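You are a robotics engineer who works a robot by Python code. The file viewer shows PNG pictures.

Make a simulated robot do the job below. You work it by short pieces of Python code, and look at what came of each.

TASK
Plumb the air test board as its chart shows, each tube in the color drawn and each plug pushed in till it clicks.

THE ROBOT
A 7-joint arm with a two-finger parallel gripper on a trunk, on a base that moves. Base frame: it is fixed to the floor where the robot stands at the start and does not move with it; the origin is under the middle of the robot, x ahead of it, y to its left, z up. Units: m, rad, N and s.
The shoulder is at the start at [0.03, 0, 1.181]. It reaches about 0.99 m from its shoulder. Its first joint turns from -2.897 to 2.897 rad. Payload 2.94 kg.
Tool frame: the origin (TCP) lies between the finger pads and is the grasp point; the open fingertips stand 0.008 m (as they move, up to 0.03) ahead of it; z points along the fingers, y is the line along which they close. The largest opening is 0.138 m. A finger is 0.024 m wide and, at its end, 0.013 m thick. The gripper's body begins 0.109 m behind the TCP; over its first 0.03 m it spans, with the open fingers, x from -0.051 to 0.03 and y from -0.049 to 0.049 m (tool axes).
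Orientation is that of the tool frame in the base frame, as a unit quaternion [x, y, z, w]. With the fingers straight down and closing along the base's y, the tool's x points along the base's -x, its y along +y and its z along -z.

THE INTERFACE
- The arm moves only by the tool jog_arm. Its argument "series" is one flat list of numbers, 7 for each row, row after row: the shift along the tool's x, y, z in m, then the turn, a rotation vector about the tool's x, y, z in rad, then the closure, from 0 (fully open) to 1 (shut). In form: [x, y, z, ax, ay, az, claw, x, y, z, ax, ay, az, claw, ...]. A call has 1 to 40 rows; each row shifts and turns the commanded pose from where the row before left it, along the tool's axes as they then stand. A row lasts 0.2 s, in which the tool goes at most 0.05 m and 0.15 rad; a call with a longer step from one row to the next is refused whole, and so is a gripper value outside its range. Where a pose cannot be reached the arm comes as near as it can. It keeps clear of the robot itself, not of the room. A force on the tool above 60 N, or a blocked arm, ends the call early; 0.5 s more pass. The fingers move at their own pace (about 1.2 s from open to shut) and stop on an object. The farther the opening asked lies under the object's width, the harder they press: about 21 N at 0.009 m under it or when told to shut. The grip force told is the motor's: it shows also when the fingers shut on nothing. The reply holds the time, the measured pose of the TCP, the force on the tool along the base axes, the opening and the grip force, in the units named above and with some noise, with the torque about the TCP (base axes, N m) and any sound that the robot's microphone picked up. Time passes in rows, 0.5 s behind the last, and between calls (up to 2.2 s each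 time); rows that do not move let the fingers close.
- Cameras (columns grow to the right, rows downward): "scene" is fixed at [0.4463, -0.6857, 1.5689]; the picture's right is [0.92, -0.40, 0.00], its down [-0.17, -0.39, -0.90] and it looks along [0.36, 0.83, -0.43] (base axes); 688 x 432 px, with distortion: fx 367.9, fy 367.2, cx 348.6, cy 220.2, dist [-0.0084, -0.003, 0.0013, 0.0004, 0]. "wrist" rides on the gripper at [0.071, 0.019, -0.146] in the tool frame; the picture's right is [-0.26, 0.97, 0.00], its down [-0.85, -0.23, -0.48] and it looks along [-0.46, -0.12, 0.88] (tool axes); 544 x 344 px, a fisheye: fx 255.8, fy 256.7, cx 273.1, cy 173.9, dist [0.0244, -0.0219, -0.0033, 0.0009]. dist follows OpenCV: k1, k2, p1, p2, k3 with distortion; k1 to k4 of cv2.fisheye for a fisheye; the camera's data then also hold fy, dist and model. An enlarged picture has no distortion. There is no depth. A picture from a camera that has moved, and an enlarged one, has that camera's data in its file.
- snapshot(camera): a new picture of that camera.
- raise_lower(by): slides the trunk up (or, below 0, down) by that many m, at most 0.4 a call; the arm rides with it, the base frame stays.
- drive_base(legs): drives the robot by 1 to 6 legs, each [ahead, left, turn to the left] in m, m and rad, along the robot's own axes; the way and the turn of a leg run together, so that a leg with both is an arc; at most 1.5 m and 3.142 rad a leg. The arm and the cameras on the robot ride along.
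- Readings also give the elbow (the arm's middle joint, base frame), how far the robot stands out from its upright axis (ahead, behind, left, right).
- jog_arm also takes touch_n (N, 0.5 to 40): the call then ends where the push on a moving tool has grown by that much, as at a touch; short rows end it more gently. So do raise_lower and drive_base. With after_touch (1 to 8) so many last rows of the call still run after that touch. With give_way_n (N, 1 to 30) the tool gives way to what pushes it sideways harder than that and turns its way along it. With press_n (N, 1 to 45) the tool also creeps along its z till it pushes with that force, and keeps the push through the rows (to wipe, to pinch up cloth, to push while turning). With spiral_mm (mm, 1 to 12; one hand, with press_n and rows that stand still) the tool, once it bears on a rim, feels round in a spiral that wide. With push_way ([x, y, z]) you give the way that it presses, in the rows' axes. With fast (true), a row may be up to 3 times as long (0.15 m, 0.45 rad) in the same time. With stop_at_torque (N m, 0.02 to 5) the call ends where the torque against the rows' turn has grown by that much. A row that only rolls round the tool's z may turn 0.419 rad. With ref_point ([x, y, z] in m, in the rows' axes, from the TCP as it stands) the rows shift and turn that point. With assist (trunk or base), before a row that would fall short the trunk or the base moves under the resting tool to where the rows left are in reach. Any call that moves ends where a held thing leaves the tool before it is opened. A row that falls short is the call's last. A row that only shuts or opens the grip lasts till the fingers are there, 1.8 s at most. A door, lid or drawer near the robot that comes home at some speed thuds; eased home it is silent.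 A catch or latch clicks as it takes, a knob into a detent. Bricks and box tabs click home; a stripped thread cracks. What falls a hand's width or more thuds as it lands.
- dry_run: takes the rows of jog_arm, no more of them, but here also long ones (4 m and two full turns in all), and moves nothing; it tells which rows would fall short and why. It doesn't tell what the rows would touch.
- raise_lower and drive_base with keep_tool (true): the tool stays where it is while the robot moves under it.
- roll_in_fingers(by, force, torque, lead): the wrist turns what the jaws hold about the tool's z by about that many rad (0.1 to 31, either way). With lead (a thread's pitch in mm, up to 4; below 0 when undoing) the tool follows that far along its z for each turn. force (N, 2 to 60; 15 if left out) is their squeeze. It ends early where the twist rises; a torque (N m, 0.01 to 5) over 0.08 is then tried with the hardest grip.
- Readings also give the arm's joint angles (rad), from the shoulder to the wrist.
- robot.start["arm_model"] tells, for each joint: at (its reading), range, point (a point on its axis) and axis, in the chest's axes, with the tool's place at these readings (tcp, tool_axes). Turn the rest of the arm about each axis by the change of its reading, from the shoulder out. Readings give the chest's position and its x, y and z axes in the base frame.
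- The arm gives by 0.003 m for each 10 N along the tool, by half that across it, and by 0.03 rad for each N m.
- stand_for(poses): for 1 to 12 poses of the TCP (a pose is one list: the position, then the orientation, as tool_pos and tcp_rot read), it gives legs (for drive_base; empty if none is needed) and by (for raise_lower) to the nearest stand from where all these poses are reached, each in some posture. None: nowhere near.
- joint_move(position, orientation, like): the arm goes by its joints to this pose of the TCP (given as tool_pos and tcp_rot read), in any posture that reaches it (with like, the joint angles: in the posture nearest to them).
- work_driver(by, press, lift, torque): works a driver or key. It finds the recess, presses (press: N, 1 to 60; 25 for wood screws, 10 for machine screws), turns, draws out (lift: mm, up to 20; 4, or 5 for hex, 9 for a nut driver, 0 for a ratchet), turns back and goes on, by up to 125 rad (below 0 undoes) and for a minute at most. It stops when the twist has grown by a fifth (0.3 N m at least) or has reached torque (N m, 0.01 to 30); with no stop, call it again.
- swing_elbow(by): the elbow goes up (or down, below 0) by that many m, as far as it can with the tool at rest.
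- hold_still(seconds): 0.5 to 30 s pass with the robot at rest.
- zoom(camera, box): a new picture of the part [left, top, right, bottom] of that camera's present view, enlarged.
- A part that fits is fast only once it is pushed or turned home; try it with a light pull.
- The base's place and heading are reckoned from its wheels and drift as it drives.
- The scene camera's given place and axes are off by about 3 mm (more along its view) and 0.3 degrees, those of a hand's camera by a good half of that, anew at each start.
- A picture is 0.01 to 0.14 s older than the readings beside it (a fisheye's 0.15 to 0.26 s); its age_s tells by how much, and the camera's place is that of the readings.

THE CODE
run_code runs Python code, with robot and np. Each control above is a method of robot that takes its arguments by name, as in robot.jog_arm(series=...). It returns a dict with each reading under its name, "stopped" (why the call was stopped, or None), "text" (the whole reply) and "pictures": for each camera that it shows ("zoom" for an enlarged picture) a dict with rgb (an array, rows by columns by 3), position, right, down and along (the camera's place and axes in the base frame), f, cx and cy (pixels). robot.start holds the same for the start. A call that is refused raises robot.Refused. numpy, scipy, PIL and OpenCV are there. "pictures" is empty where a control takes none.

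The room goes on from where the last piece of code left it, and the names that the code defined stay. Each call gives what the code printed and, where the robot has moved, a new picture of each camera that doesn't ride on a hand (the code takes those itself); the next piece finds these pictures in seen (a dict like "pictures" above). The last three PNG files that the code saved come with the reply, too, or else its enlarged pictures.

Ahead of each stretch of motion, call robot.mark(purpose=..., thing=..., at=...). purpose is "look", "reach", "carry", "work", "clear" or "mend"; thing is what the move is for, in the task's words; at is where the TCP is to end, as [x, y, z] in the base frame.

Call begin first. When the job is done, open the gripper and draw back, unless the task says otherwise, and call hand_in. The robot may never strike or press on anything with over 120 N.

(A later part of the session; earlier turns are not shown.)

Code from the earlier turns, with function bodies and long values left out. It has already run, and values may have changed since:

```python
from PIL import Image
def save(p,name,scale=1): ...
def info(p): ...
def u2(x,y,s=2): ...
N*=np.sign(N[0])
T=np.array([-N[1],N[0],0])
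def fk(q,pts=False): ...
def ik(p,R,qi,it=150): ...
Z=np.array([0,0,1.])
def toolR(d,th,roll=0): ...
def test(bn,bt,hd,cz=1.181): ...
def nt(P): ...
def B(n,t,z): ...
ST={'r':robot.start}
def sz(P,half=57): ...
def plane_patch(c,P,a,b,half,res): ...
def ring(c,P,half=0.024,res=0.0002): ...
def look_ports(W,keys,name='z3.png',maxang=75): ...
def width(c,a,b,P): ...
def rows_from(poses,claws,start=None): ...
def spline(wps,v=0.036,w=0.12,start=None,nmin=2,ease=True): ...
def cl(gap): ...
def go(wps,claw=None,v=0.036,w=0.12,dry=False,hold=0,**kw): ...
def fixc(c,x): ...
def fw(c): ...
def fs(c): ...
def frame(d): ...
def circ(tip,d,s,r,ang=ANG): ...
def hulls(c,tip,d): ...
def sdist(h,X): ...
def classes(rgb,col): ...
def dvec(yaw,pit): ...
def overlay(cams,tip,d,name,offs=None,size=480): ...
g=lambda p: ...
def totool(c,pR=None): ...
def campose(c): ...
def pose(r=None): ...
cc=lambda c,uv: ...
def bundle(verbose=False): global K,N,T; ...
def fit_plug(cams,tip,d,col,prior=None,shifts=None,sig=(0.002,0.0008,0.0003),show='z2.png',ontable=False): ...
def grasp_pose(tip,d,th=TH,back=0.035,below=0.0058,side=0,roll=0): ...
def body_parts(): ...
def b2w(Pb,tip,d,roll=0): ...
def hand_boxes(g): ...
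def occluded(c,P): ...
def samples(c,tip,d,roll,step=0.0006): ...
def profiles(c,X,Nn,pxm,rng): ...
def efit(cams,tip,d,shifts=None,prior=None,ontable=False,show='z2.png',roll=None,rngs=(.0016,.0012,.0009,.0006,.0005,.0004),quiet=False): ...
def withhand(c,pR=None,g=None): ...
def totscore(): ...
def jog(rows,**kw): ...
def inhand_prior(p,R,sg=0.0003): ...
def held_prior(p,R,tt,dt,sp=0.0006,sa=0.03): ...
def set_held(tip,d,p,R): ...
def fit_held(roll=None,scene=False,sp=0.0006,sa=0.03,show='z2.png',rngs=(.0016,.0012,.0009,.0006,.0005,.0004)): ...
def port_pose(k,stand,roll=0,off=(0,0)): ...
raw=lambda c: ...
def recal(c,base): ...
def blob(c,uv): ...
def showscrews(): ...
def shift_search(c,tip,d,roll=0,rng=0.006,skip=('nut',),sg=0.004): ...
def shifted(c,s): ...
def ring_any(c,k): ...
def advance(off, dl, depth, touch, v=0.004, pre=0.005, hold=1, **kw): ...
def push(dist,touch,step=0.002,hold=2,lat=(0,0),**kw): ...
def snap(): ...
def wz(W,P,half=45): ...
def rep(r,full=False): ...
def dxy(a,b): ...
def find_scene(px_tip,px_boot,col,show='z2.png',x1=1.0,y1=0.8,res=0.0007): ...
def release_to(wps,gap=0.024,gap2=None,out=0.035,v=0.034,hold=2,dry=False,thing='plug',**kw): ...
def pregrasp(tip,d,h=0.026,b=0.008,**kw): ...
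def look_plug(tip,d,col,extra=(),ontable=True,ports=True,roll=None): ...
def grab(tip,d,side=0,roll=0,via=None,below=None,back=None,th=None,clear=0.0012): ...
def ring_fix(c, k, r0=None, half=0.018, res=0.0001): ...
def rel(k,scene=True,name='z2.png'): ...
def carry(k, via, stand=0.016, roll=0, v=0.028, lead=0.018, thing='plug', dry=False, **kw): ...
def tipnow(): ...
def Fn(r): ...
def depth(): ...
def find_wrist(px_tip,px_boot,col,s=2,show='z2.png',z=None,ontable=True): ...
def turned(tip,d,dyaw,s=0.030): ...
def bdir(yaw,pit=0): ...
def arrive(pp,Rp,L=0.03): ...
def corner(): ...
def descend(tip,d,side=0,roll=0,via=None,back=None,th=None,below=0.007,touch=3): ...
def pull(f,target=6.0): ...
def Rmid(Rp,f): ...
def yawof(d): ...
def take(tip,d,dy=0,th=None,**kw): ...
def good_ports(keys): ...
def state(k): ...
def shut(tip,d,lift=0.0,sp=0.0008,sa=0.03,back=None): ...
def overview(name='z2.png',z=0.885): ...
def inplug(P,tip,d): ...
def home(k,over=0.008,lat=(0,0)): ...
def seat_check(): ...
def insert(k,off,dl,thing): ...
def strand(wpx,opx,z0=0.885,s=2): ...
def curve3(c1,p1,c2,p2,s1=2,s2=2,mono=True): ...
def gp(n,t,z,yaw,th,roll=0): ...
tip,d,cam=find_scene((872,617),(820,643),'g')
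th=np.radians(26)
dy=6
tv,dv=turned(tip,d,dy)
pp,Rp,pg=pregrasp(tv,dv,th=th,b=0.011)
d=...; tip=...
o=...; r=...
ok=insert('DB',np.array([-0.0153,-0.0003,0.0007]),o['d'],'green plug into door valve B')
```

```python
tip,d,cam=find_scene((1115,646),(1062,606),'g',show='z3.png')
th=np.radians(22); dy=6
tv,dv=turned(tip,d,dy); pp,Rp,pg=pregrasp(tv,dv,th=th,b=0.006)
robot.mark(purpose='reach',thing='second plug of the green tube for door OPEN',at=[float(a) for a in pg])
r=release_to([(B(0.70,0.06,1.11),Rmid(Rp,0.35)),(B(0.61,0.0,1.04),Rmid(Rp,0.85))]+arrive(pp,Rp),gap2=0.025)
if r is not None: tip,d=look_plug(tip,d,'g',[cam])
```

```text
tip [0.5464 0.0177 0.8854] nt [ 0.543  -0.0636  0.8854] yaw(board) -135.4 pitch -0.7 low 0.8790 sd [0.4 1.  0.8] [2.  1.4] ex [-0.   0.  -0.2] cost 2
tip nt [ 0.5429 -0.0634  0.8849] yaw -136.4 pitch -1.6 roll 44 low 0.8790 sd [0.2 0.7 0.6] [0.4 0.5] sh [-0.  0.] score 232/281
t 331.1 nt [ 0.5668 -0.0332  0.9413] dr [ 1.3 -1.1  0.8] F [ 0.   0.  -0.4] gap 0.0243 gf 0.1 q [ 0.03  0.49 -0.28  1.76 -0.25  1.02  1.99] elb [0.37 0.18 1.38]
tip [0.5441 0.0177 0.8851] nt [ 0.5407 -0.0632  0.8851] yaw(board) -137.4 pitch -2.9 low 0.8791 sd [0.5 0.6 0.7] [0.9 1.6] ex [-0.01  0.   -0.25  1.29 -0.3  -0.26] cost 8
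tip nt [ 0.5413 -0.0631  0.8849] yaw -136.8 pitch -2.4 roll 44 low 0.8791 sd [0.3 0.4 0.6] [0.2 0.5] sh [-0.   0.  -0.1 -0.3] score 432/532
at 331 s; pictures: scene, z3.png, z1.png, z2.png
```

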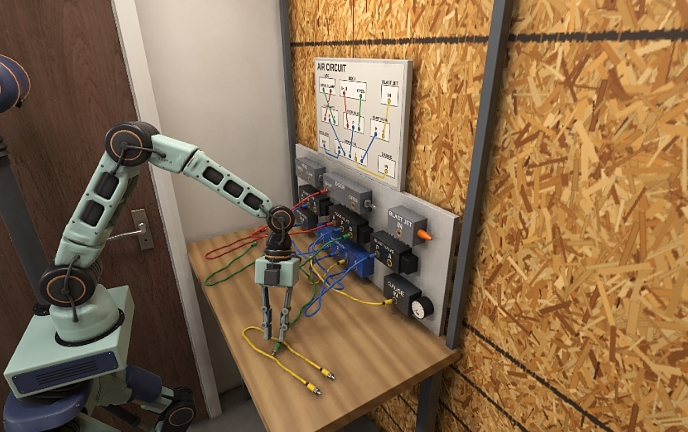

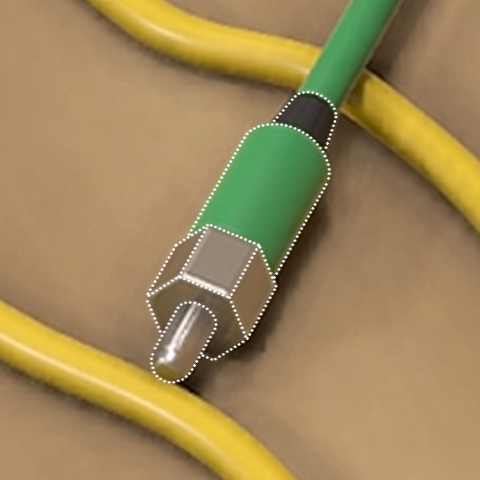

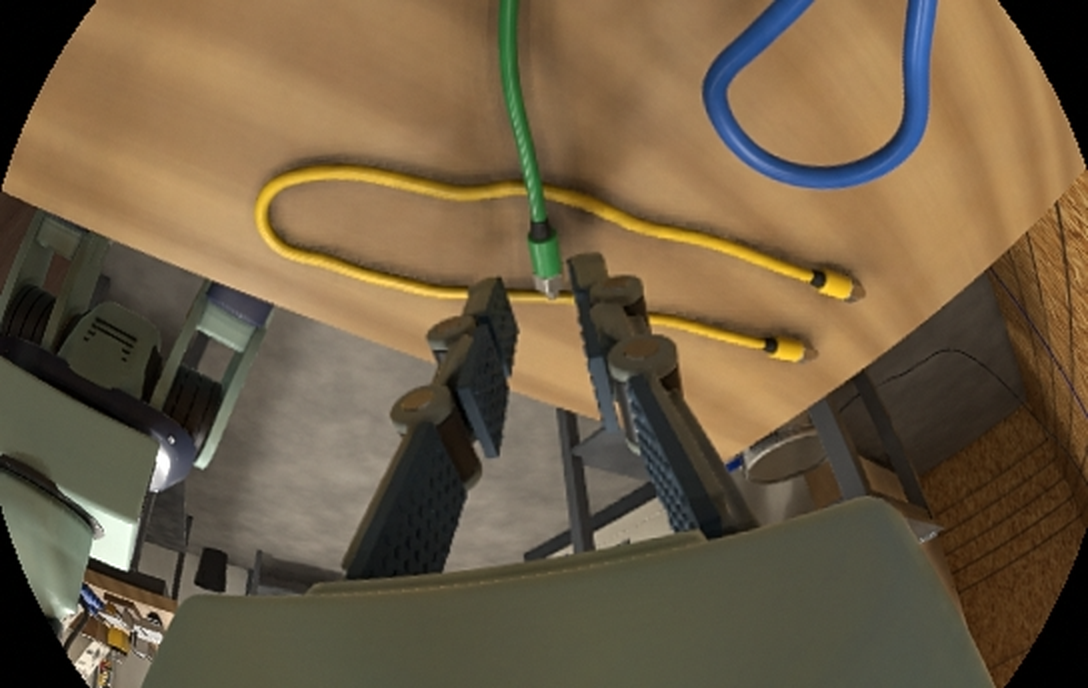

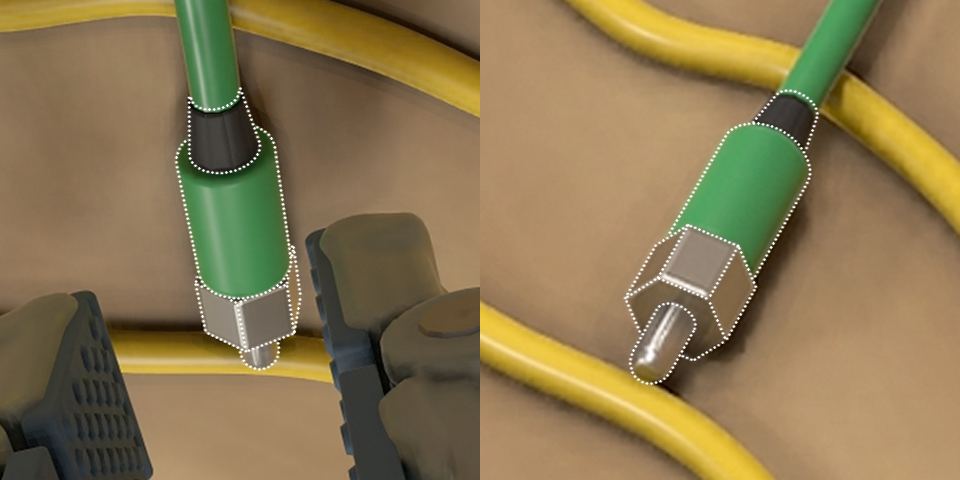

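```python
th=np.radians(25)
if take(tip,d,dy,th):
    t_=tipnow(); print(nt(t_))
    r=carry('DO',[(t_+Z*0.045,0.04),(B(0.575,-0.01,1.03),0.35),(B(0.70,0.08,1.135),0.8)],v=0.028,thing='green plug to door OPEN')
    if r is not None and r['finger_gap']>0.01:
        overview('z4.png')
        o=rel('DO')
        Image.open('z4.png').save('z1.png')
```

```text
t 333.2 nt [ 0.5696 -0.0346  0.917 ] dr [ 1.8 -1.8  1. ] F [-0.1  0.   0.5] gap 0.0243 gf 0.1 q [ 0.03  0.55 -0.26  1.77 -0.29  0.98  2.04] elb [0.39 0.18 1.37]
   > stopped in row 8: the force on the tool changed by as much as was asked; the commanded pose now lies on the ro
corner z 0.8847 err [-0.9  0.3  8.2]
STOPPED HIGH
at 333 s; pictures: scene
```

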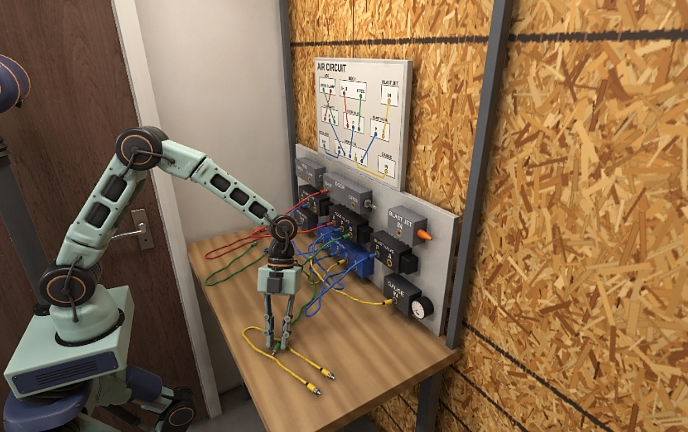

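```python
save(wz(ST['W'],tip-d*.03,50),'z2.png',1.8); save(sz(tip-d*0.03,25),'z3.png',1.5)
```

```text
at 333 s; pictures: z2.png, z3.png
```

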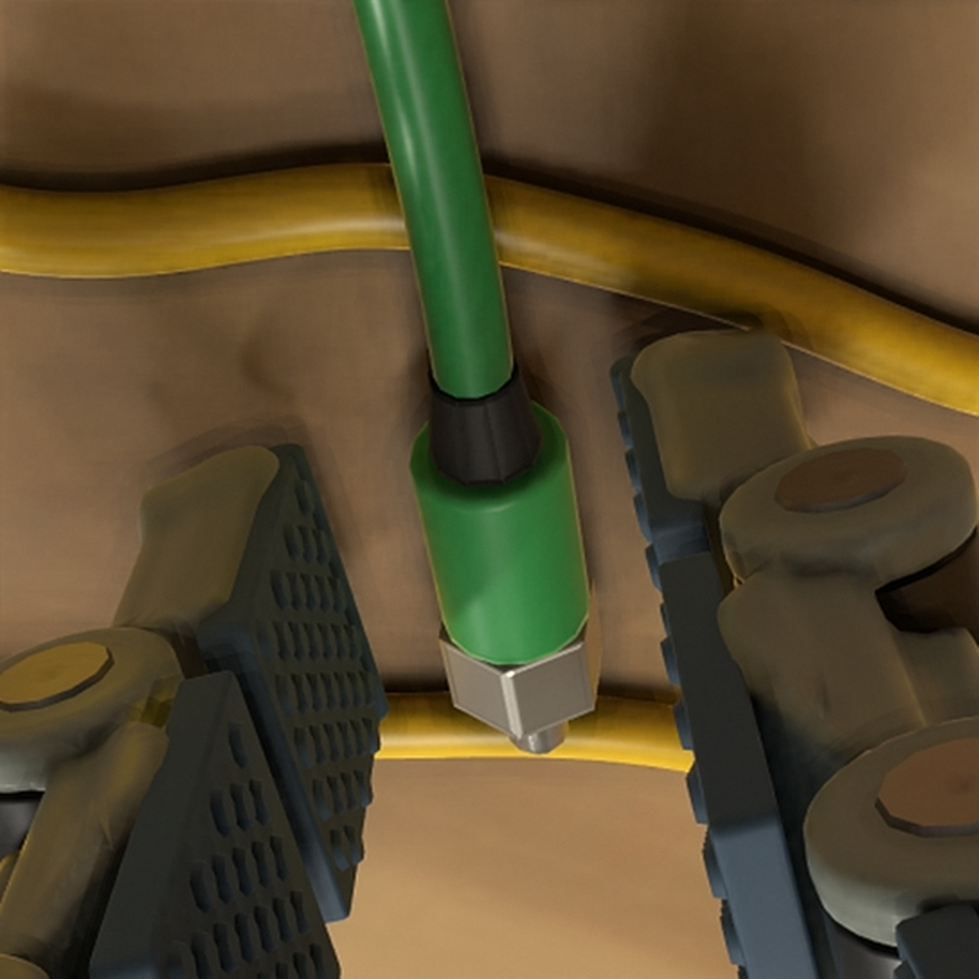

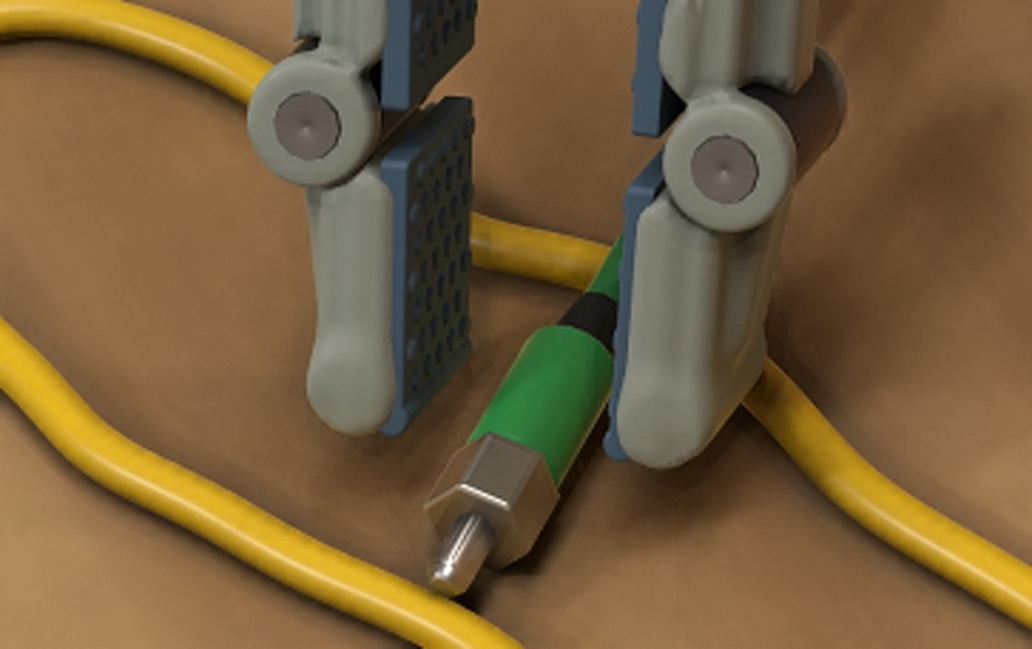

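```python
dh=np.r_[d[:2],0]/np.linalg.norm(d[:2])
if take(tip,d,dy,th,via=[dh*0.0012+Z*0.0055],touch=4):
    t_=tipnow(); print(nt(t_))
    r=carry('DO',[(t_+Z*0.045,0.04),(B(0.575,-0.01,1.03),0.35),(B(0.70,0.08,1.135),0.8)],v=0.028,thing='green plug to door OPEN')
    if r is not None and r['finger_gap']>0.01:
        overview('z4.png')
        o=rel('DO')
        Image.open('z4.png').save('z1.png')
```

```text
t 334.8 nt [ 0.5668 -0.0383  0.9116] dr [-0.4 -2.2 -1.9] F [-0.   0.4  0.4] gap 0.0243 gf 0.1 q [ 0.03  0.55 -0.27  1.77 -0.29  0.97  2.05] elb [0.39 0.18 1.37]
   > stopped in row 5: the force on the tool changed by as much as was asked; the commanded pose now lies on the ro
corner z 0.8793 err [1.3 0.  1.4]
axial err -0.8
t 335.5 nt [ 0.5667 -0.0383  0.9116] dr [-0.4 -2.2 -1.9] F [-0.4  0.6 -0.6] gap 0.0127 gf 21.1 q [ 0.03  0.55 -0.27  1.77 -0.29  0.97  2.05] elb [0.39 0.18 1.37]
held tip [-22.4   0.1  38.3] ang 25.2 side 0.2
tip nt [ 0.5435 -0.065   0.8844] yaw -131.2 pitch -3.5 roll -16 low 0.8787 sd [0.6 0.7 0.9] [0.8 0.8] sh [-0. -0.] score 91/101
held tip [-22.   -0.1  38.8] ang 26.3 side -0.2
back 34.4 below 7.2
[ 0.5435 -0.065   0.8844]
t 341.3 nt [0.8391 0.1146 1.1702] dr [ 1.1 -0.6 -0. ] F [ 0.6 -0.  -0.2] gap 0.0127 gf 20.7 q [ 0.02  0.5  -0.06  1.07  0.14  1.12 -0.26] elb [0.38 0.19 1.38]
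scene lock [-1. -0.] 0.7
tip nt [0.876  0.1148 1.1453] yaw 0.1 pitch 0.4 roll -17 low 1.1388 sd [0.6 0.2 0.5] [0.7 0.7] sh [ 0.  -0.   0.1 -0.1] score 112/164
held tip [-22.1  -0.1  38.7] ang 25.8 side -0.4
map: tip-port [-15.   -0.1   1.9]
wrist: tip-port [-15.   -1.4   1.3] ring r 0.00877 n 45
two views: tip-port [-16.3  -1.2   2.6] [0.0, 0.0] [0.0003, 0.0003] tip moved [-0.3  0.   0.2] port moved [ 1.   1.1 -0.4]
at 341 s; pictures: scene, z2.png, z3.png, z1.png
```

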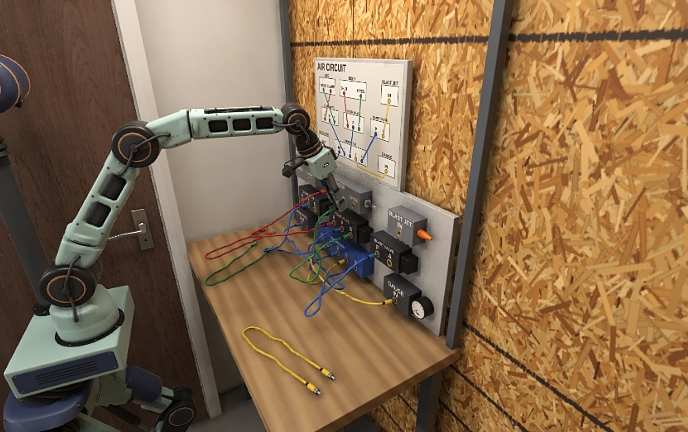

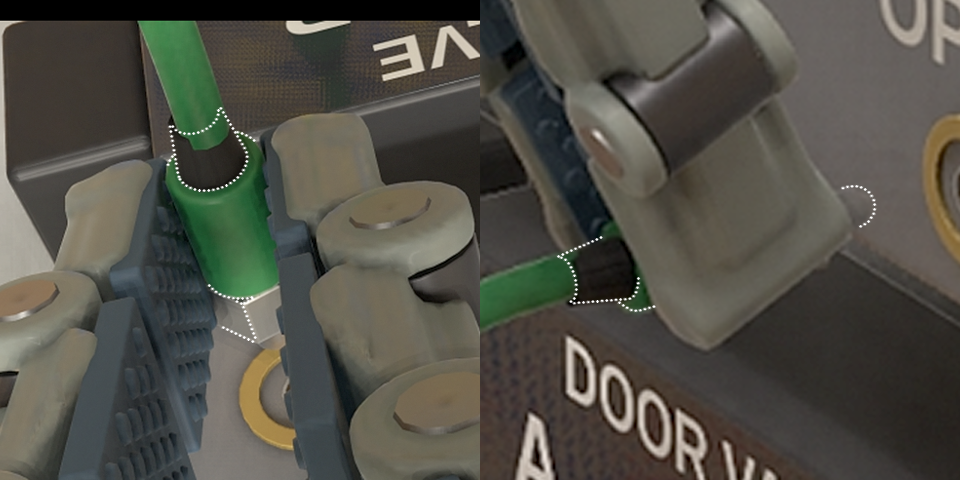

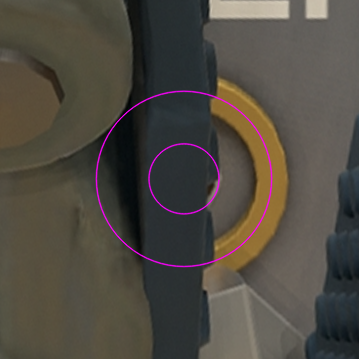

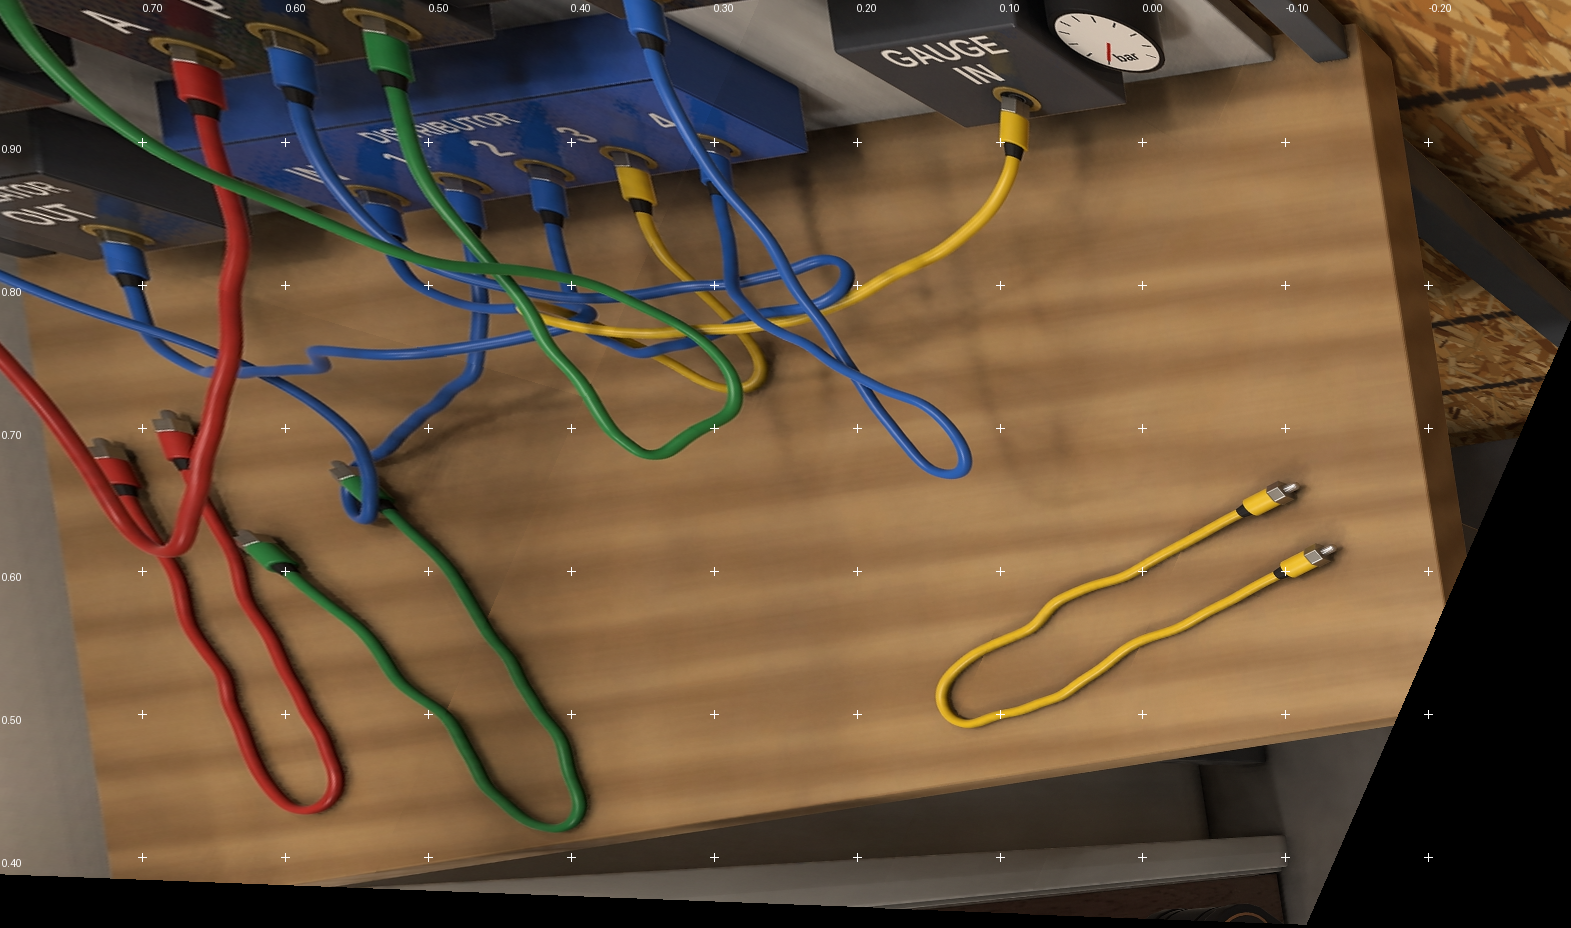

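```python
ok=insert('DO',np.array([-0.0159,-0.0011,0.0022]),o['d'],'green plug into door OPEN')
print(ok)
overview('z1.png')
tip,d,cam=find_scene((1298,487),(1238,513),'y')
```

```text
t 343.1 nt [0.8588 0.1154 1.1674] dr [-0.3  1.  -0.2] F [-4.6  0.1 -0.2] gap 0.0127 gf 21.4 q [ 0.02  0.58 -0.06  0.95  0.14  1.17 -0.25] elb [0.4  0.19 1.36]
tip-port [ 3.7 -0.3 -0.9] moment [-0.002   0.1216  0.04  ]
seated: pitch 0.0 yaw 0.0 score 72 tip-P0 [ 3.7 -0.3 -0.9]
t 344.5 nt [0.8662 0.1144 1.1673] dr [ 0.2 -0.7 -1.4] F [-16.1   1.4  -1.5] gap 0.0127 gf 20.9 q [ 0.02  0.64 -0.06  0.86  0.14  1.22 -0.24] elb [0.41 0.19 1.35]
   > heard: snap
tip-port [10.8 -1.3 -1.4]
t 345.4 nt [0.8651 0.1142 1.1669] dr [ 0.3 -0.9 -0.3] F [ 5.9 -0.2  1. ] gap 0.0127 gf 21.2 q [ 0.02  0.59 -0.05  0.95  0.14  1.15 -0.24] elb [0.4  0.19 1.36]
tip-port [10.4 -1.5 -0.8]
done DO (0.01039159839241466, 5.854996789643192)
True
tip [ 0.6613 -0.1107  0.8853] nt [ 0.6375 -0.2076  0.8853] yaw(board) -71.8 pitch -1.1 low 0.8790 sd [0.4 0.9 0.8] [1.9 1.6] ex [ 0.    0.   -0.06] cost 3
tip nt [ 0.6374 -0.2065  0.8859] yaw -72.5 pitch 1.1 roll 29 low 0.8789 sd [0.2 0.6 0.6] [0.5 0.7] sh [0. 0.] score 236/286
at 345 s; pictures: scene, z3.png, z1.png, z2.png
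```

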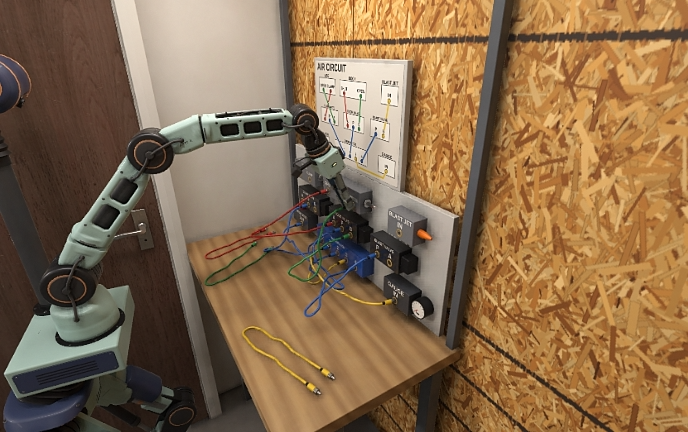

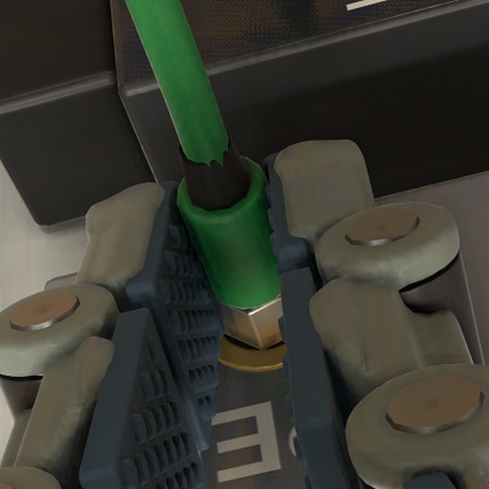

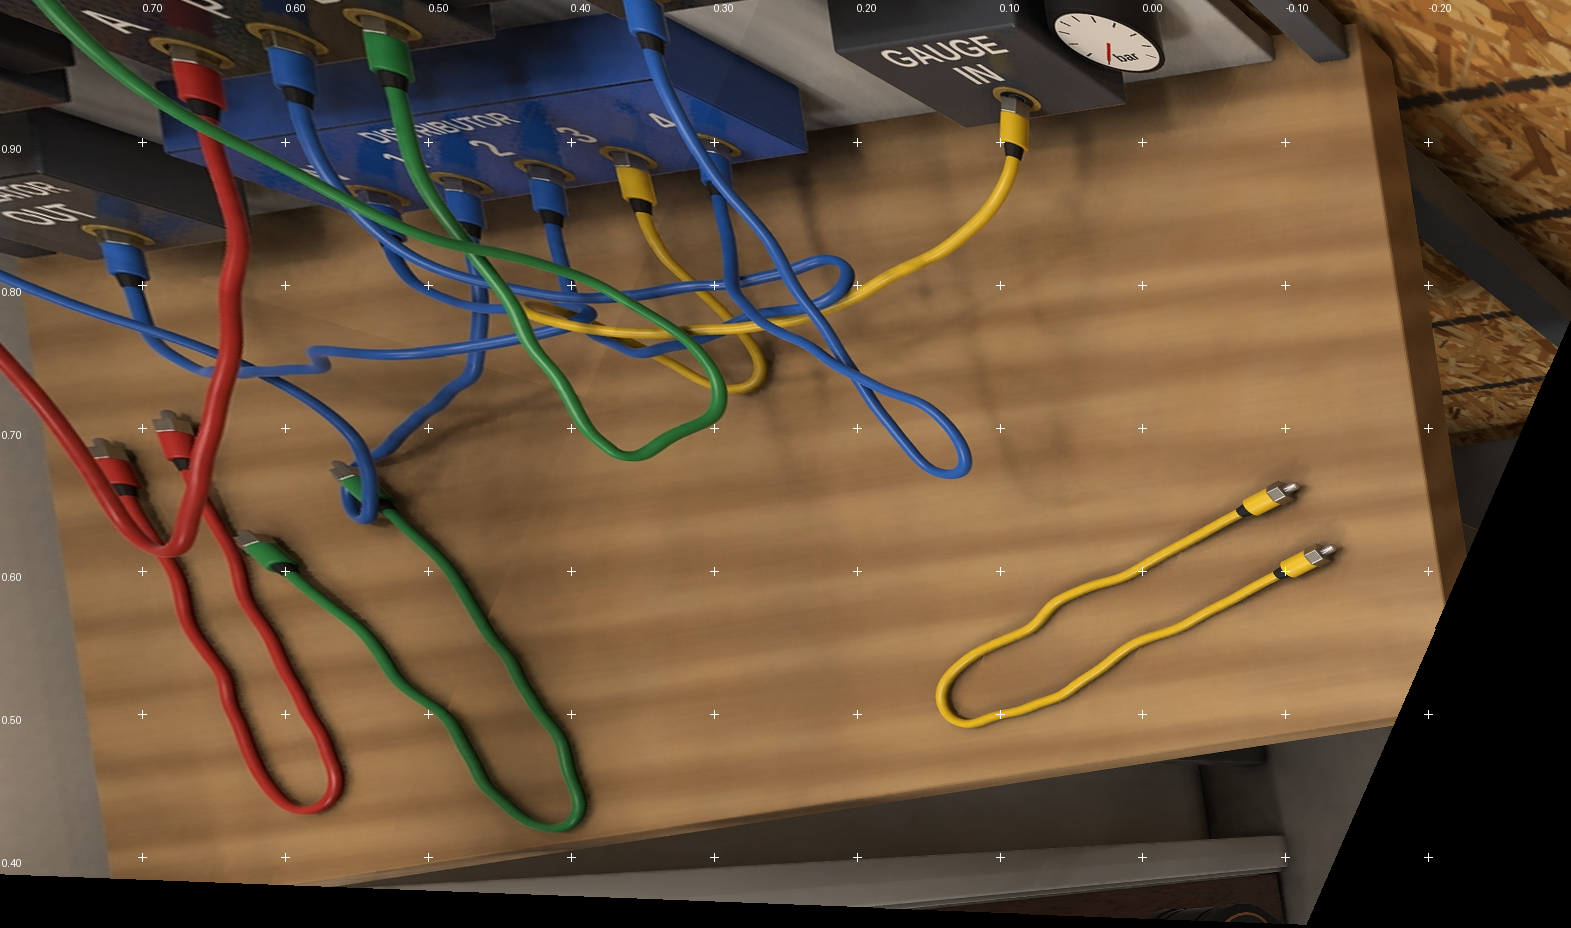

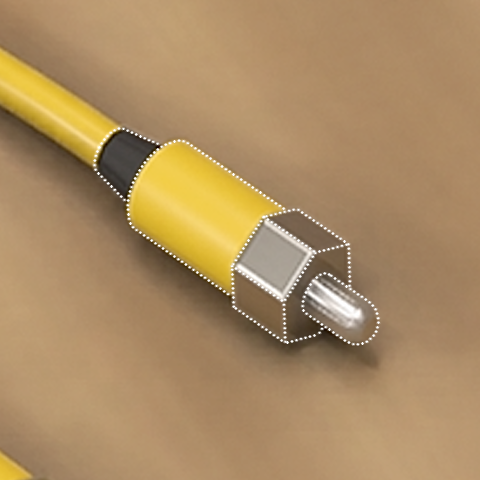

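```python
th=np.radians(28); dy=0
tv,dv=turned(tip,d,dy); pp,Rp,pg=pregrasp(tv,dv,th=th,b=0.011)
robot.mark(purpose='reach',thing='first plug of the yellow tube for blast valve A',at=[float(a) for a in pg])
r=release_to([(B(0.72,-0.03,1.15),Rmid(Rp,0.5))]+arrive(pp,Rp,0.04),gap2=0.024)
if r is not None: tip,d=look_plug(tip,d,'y',[cam])
```

```text
t 350.3 nt [ 0.6151 -0.1574  0.9413] dr [ 0.5 -1.4  0.1] F [ 0.3 -0.2 -0.4] gap 0.0235 gf 0.1 q [ 0.03  0.52 -0.5   1.82 -0.19  0.47  0.85] elb [0.38 0.18 1.38]
tip [ 0.6601 -0.1104  0.8851] nt [ 0.6364 -0.2071  0.8851] yaw(board) -72.4 pitch -1.0 low 0.8788 sd [0.4 0.8 0.6] [1.  1.4] ex [-0.01 -0.01 -0.08  0.9  -0.13 -0.09] cost 7
tip nt [ 0.6364 -0.2067  0.8857] yaw -72.2 pitch 0.7 roll 28 low 0.8791 sd [0.2 0.6 0.5] [0.3 0.4] sh [-0.   0.   0.2  0.3] score 365/454
at 350 s; pictures: scene, z1.png, z2.png
```

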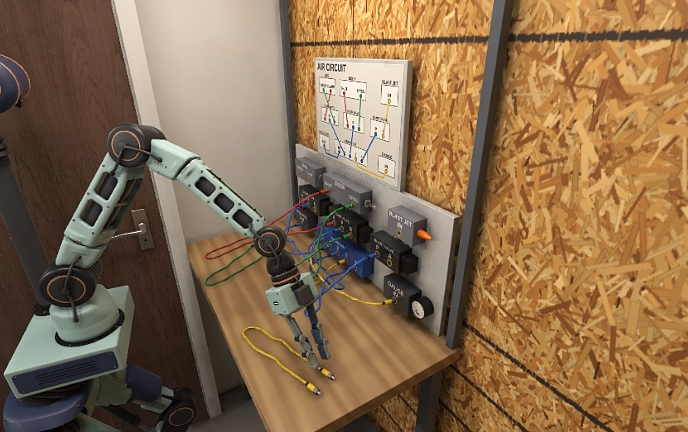

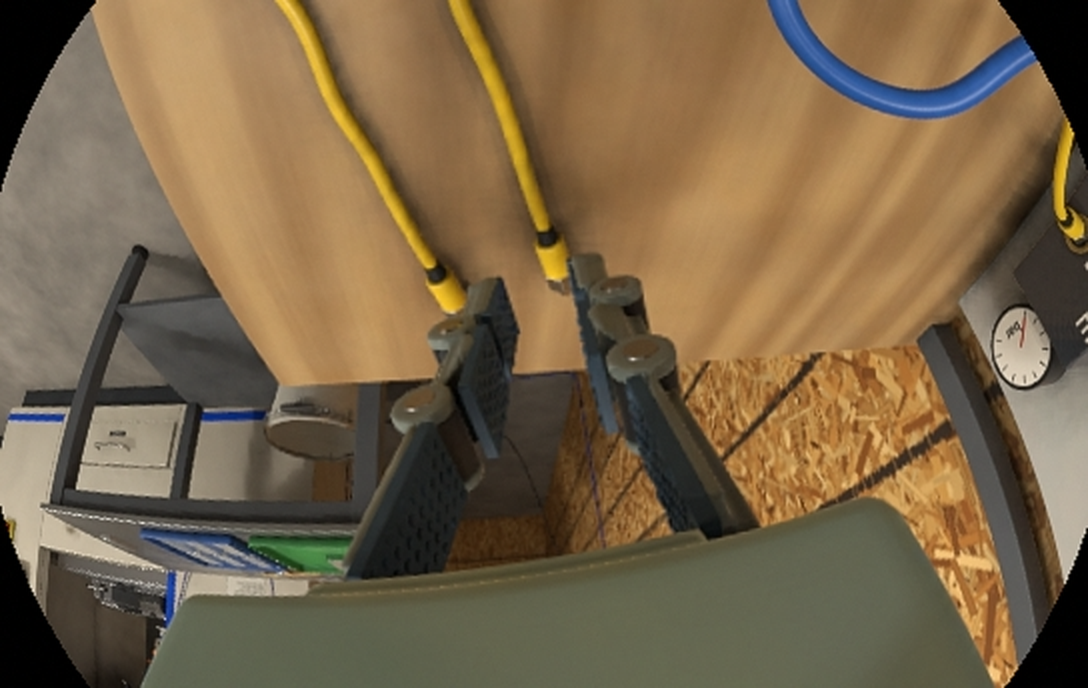

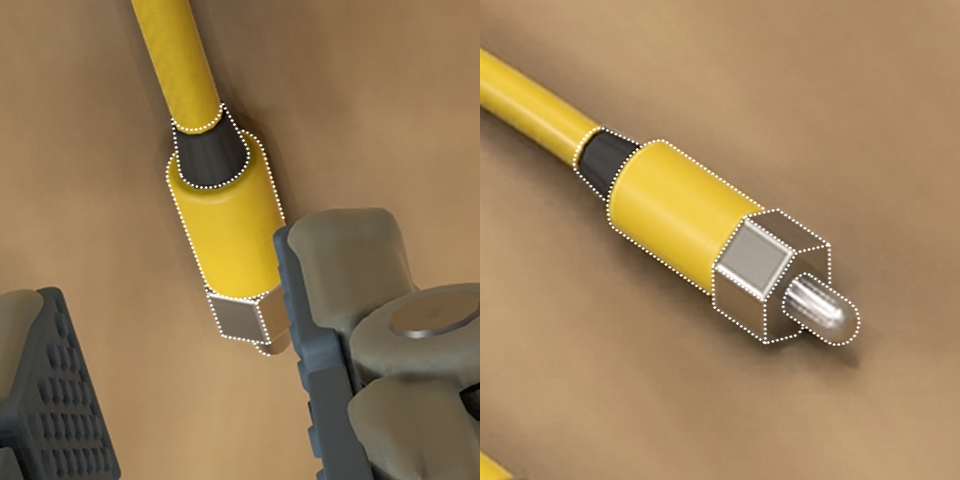

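```python
if take(tip,d,dy,th):
    t_=tipnow(); print(nt(t_))
    r=carry('BA',[(t_+Z*0.035+T*0.012,0.08),(B(0.72,-0.115,1.005),0.6)],v=0.028,thing='yellow plug to blast valve A')
    if r is not None and r['finger_gap']>0.01:
        overview('z4.png')
        o=rel('BA')
        Image.open('z4.png').save('z1.png')
```

```text
t 352.6 nt [ 0.6242 -0.1685  0.911 ] dr [ 1.4 -0.5 -0.3] F [1.  0.7 2.4] gap 0.0235 gf 0.0 q [ 0.09  0.59 -0.45  1.8  -0.16  0.4   0.82] elb [0.39 0.16 1.36]
corner z 0.8789 err [-0.  -0.1  1.6]
axial err 0.7
t 353.6 nt [ 0.6247 -0.167   0.9105] dr [ 2.3  0.6 -1. ] F [0.3 0.  1.8] gap 0.0122 gf 21.2 q [ 0.08  0.59 -0.46  1.8  -0.16  0.4   0.82] elb [0.39 0.16 1.36]
held tip [-24.3  -1.   41.7] ang 28.2 side -0.1
tip nt [ 0.6371 -0.2062  0.8852] yaw -72.4 pitch 0.2 roll 28 low 0.8789 sd [0.3 0.7 0.6] [0.7 0.8] sh [-0. -0.] score 73/85
held tip [-23.9  -0.2  42. ] ang 28.7 side -0.2
back 37.2 below 6.7
[ 0.6371 -0.2062  0.8852]
t 357.3 nt [ 0.8346 -0.0703  1.0636] dr [-0.   2.  -1.2] F [ 0.  -0.1  0.1] gap 0.0122 gf 20.8 q [ 0.49  0.7   0.23  1.07  0.11  0.94 -0.54] elb [0.39 0.08 1.34]
scene lock [-2.3 -1.7] 0.95
tip nt [ 0.8758 -0.0704  1.0387] yaw -0.6 pitch 1.0 roll 28 low 1.0318 sd [0.6 0.2 0.5] [0.5 0.5] sh [-0.  -0.  -0.1  0. ] score 113/139
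held tip [-24.1  -0.2  41.6] ang 27.8 side -0.5
map: tip-port [-15.2  -2.4   0.2]
wrist: tip-port [-15.2  -2.6   0.6] ring r 0.00877 n 35
two views: tip-port [-16.5  -2.5   1.4] [0.0001, 0.0001] [0.0002, 0.0002] tip moved [-1.1  0.1  0.9] port moved [ 0.2  0.3 -0.4]
at 362 s; pictures: scene, z2.png, z3.png, z1.png
```

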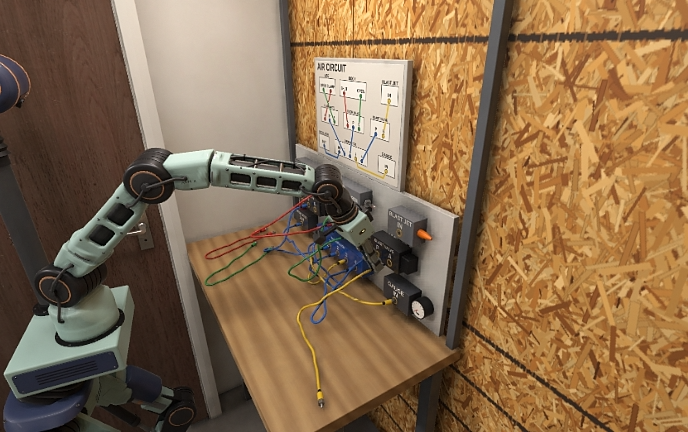

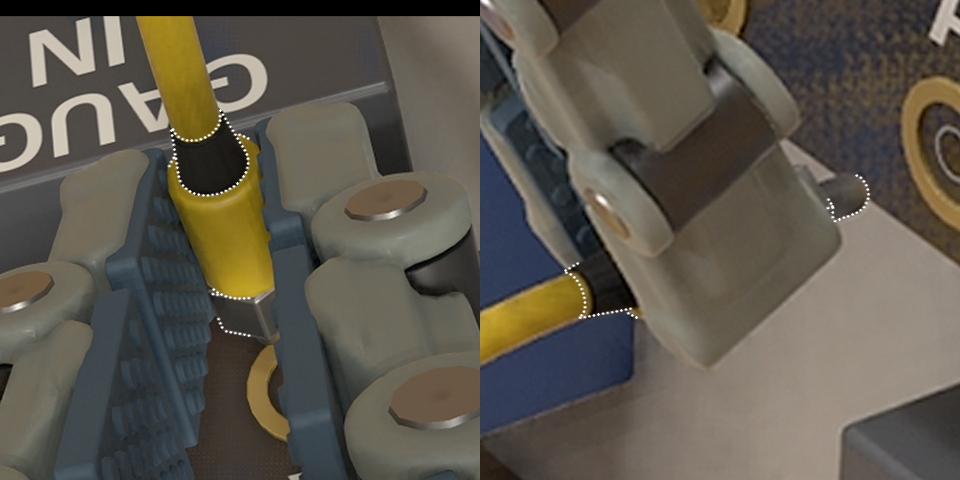

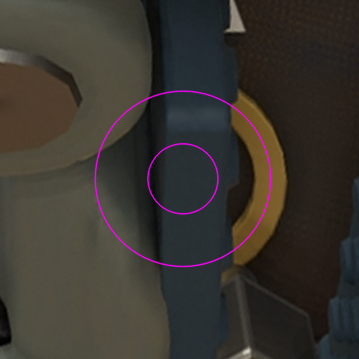

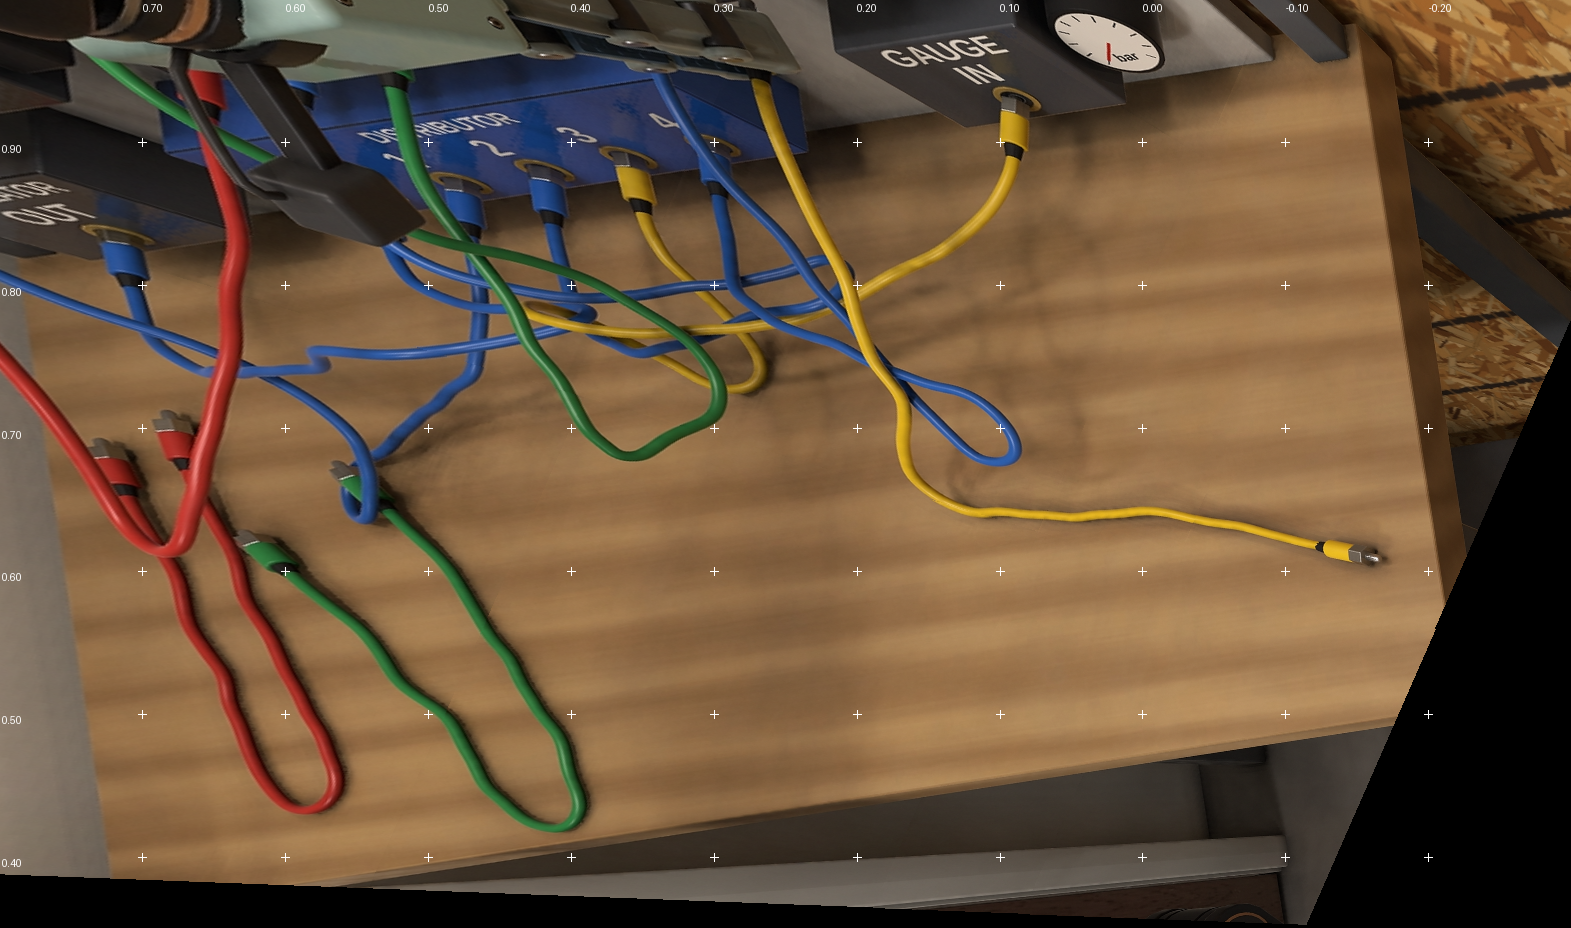

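```python
ok=insert('BA',np.array([-0.0162,-0.0025,0.0012]),o['d'],'yellow plug into blast valve A')
print(ok)
overview('z1.png')
```

```text
t 364.4 nt [ 0.8545 -0.0676  1.062 ] dr [-0.2  0.6 -1.7] F [-0.1  0.6  0.3] gap 0.0122 gf 21.4 q [ 0.44  0.78  0.22  0.94  0.09  1.   -0.52] elb [0.41 0.08 1.31]
   > stopped in row 8: the force on the tool changed by as much as was asked; the commanded pose now lies on the ro
tip-port [ 3.3  0.5 -0.9] moment [ 0.0386  0.0549 -0.01  ]
seated: pitch -0.3 yaw -0.1 score 59 tip-P0 [ 3.3  0.4 -1.2]
t 366.0 nt [ 0.8633 -0.068   1.0624] dr [0.3 0.5 0.7] F [-13.4   0.8   0. ] gap 0.0122 gf 20.9 q [ 0.42  0.83  0.21  0.84  0.07  1.07 -0.5 ] elb [0.42 0.08 1.3 ]
   > heard: snap
tip-port [11.6  0.2 -1.3]
t 368.8 nt [ 0.8621 -0.0683  1.0636] dr [0.  0.7 0.2] F [ 4.3 -3.1 -1.6] gap 0.0122 gf 20.6 q [ 0.44  0.79  0.22  0.91  0.08  1.01 -0.5 ] elb [0.42 0.08 1.31]
tip-port [11.  -0.3  0.7]
done BA (0.01100249888067827, 4.3354831891285)
True
at 370 s; pictures: scene, z3.png, z1.png
```

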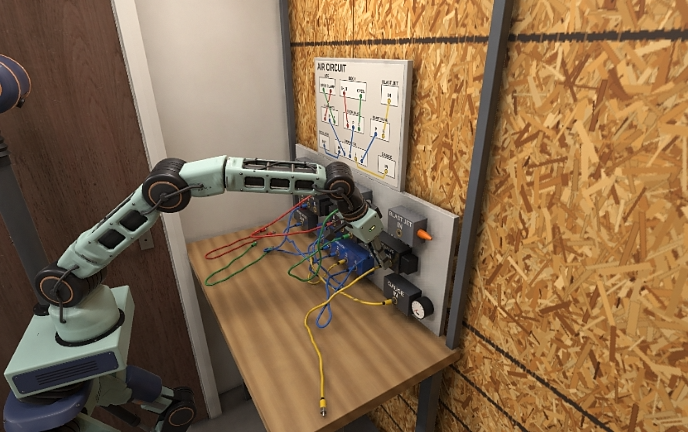

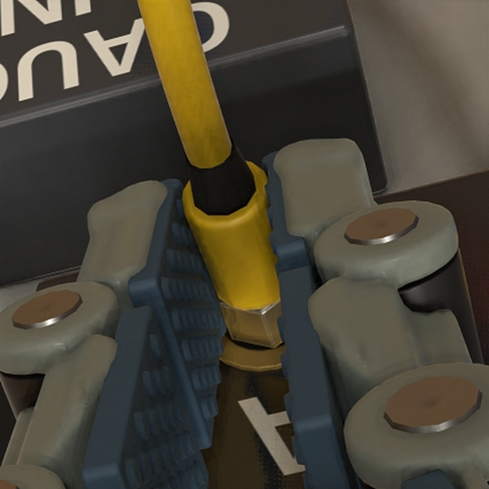

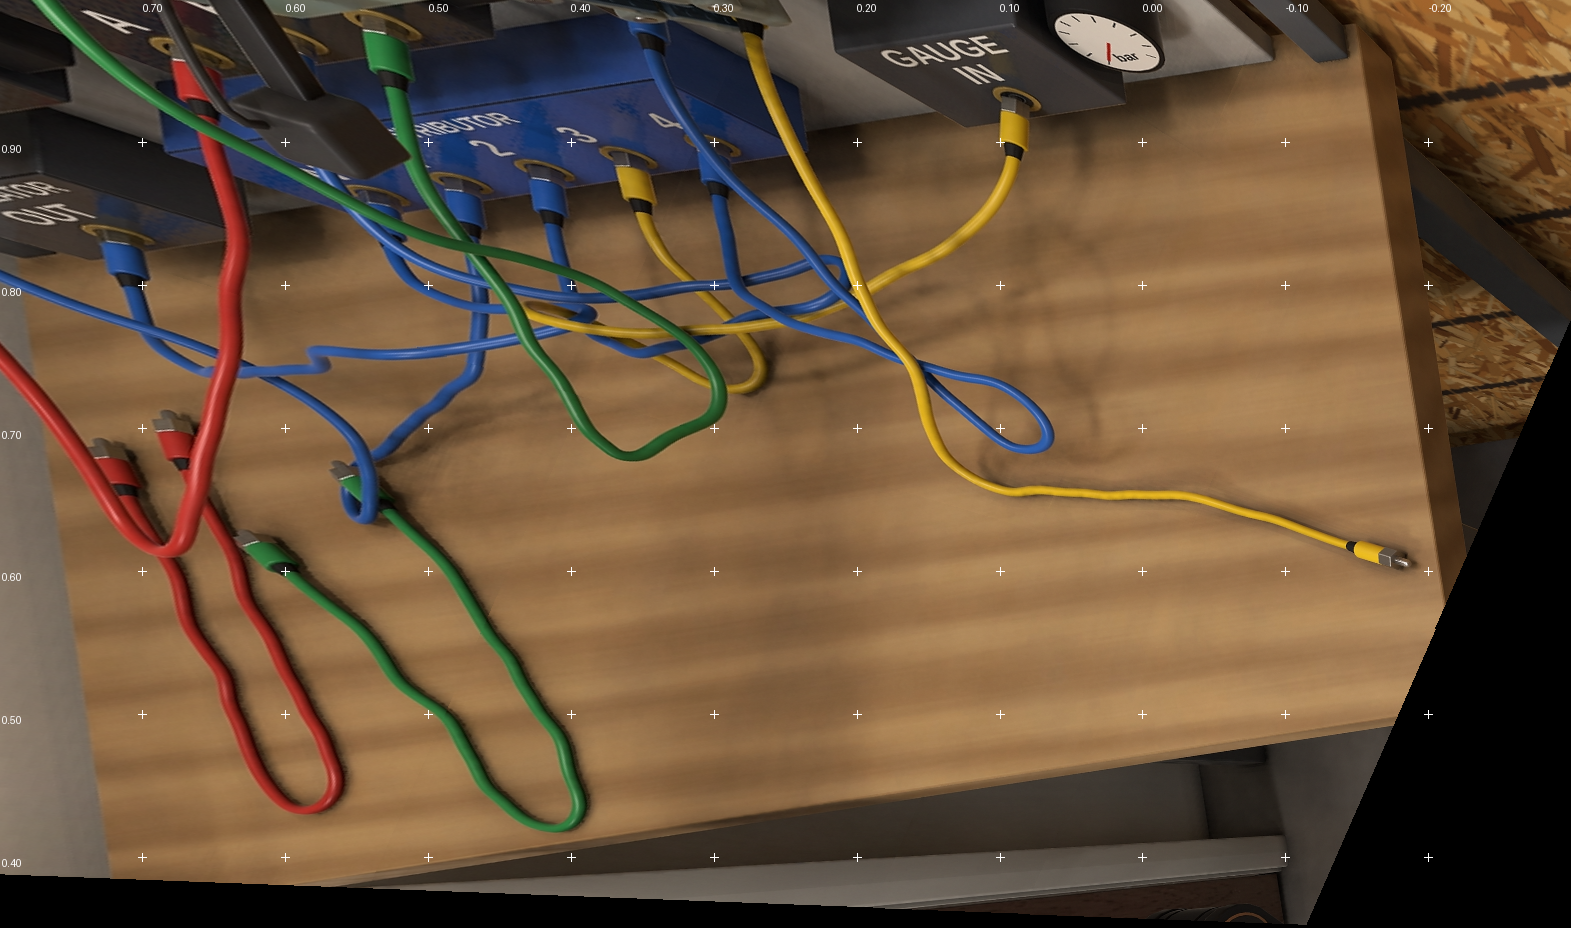

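```python
pj,Rj=port_pose('JI',-0.019)
go([(pj-N*0.1,Rj),(pj,Rj)],dry=True)
tip,d,cam=find_scene((1411,563),(1347,545),'y',show='z3.png')
th=np.radians(31); dy=0
tv,dv=turned(tip,d,dy); pp,Rp,pg=pregrasp(tv,dv,th=th,b=0.009)
robot.mark(purpose='reach',thing='second plug of the yellow tube for blast jet IN',at=[float(a) for a in pg])
r=release_to([(B(0.70,-0.15,1.08),Rmid(Rp,0.55))]+arrive(pp,Rp,0.035),gap2=0.024)
if r is not None: tip,d=look_plug(tip,d,'y',[])
```

```text
9 would fall short: row 8, 9 (row 8: the arm is stretched; short by 0.003 m and 0.0 rad; the last pose is in reach with the trunk moved by 0.05 m; with assist the robot looks for a place from which the rows are in reach)
tip [ 0.6045 -0.1888  0.8856] nt [ 0.5698 -0.2764  0.8856] yaw(board) -115.3 pitch 0.1 low 0.8790 sd [0.4 0.7 0.6] [1.7 1.4] ex [ 0.    0.   -0.18] cost 4
tip nt [ 0.5699 -0.2762  0.8864] yaw -115.4 pitch 2.0 roll 23 low 0.8789 sd [0.2 0.5 0.6] [0.3 0.6] sh [0. 0.] score 216/276
t 375.9 nt [ 0.59  -0.231  0.937] dr [ 2.2 -2.2 -1.1] F [-0.3  0.1 -0.5] gap 0.0245 gf 0.0 q [ 0.08  0.81 -0.59  1.42 -0.2   0.89  1.48] elb [0.45 0.15 1.31]
tip [ 0.6027 -0.1902  0.8852] nt [ 0.5678 -0.2775  0.8852] yaw(board) -116.0 pitch -1.5 low 0.8790 sd [0.8 1.7 1.1] [1.1 2.7] ex [-0.   -0.   -0.09] cost 1
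tip nt [ 0.5681 -0.2776  0.8865] yaw -115.4 pitch 1.6 roll 24 low 0.8792 sd [0.3 0.6 0.5] [0.3 0.5] sh [0. 0.] score 193/228
at 376 s; pictures: scene, z3.png, z1.png, z2.png
```

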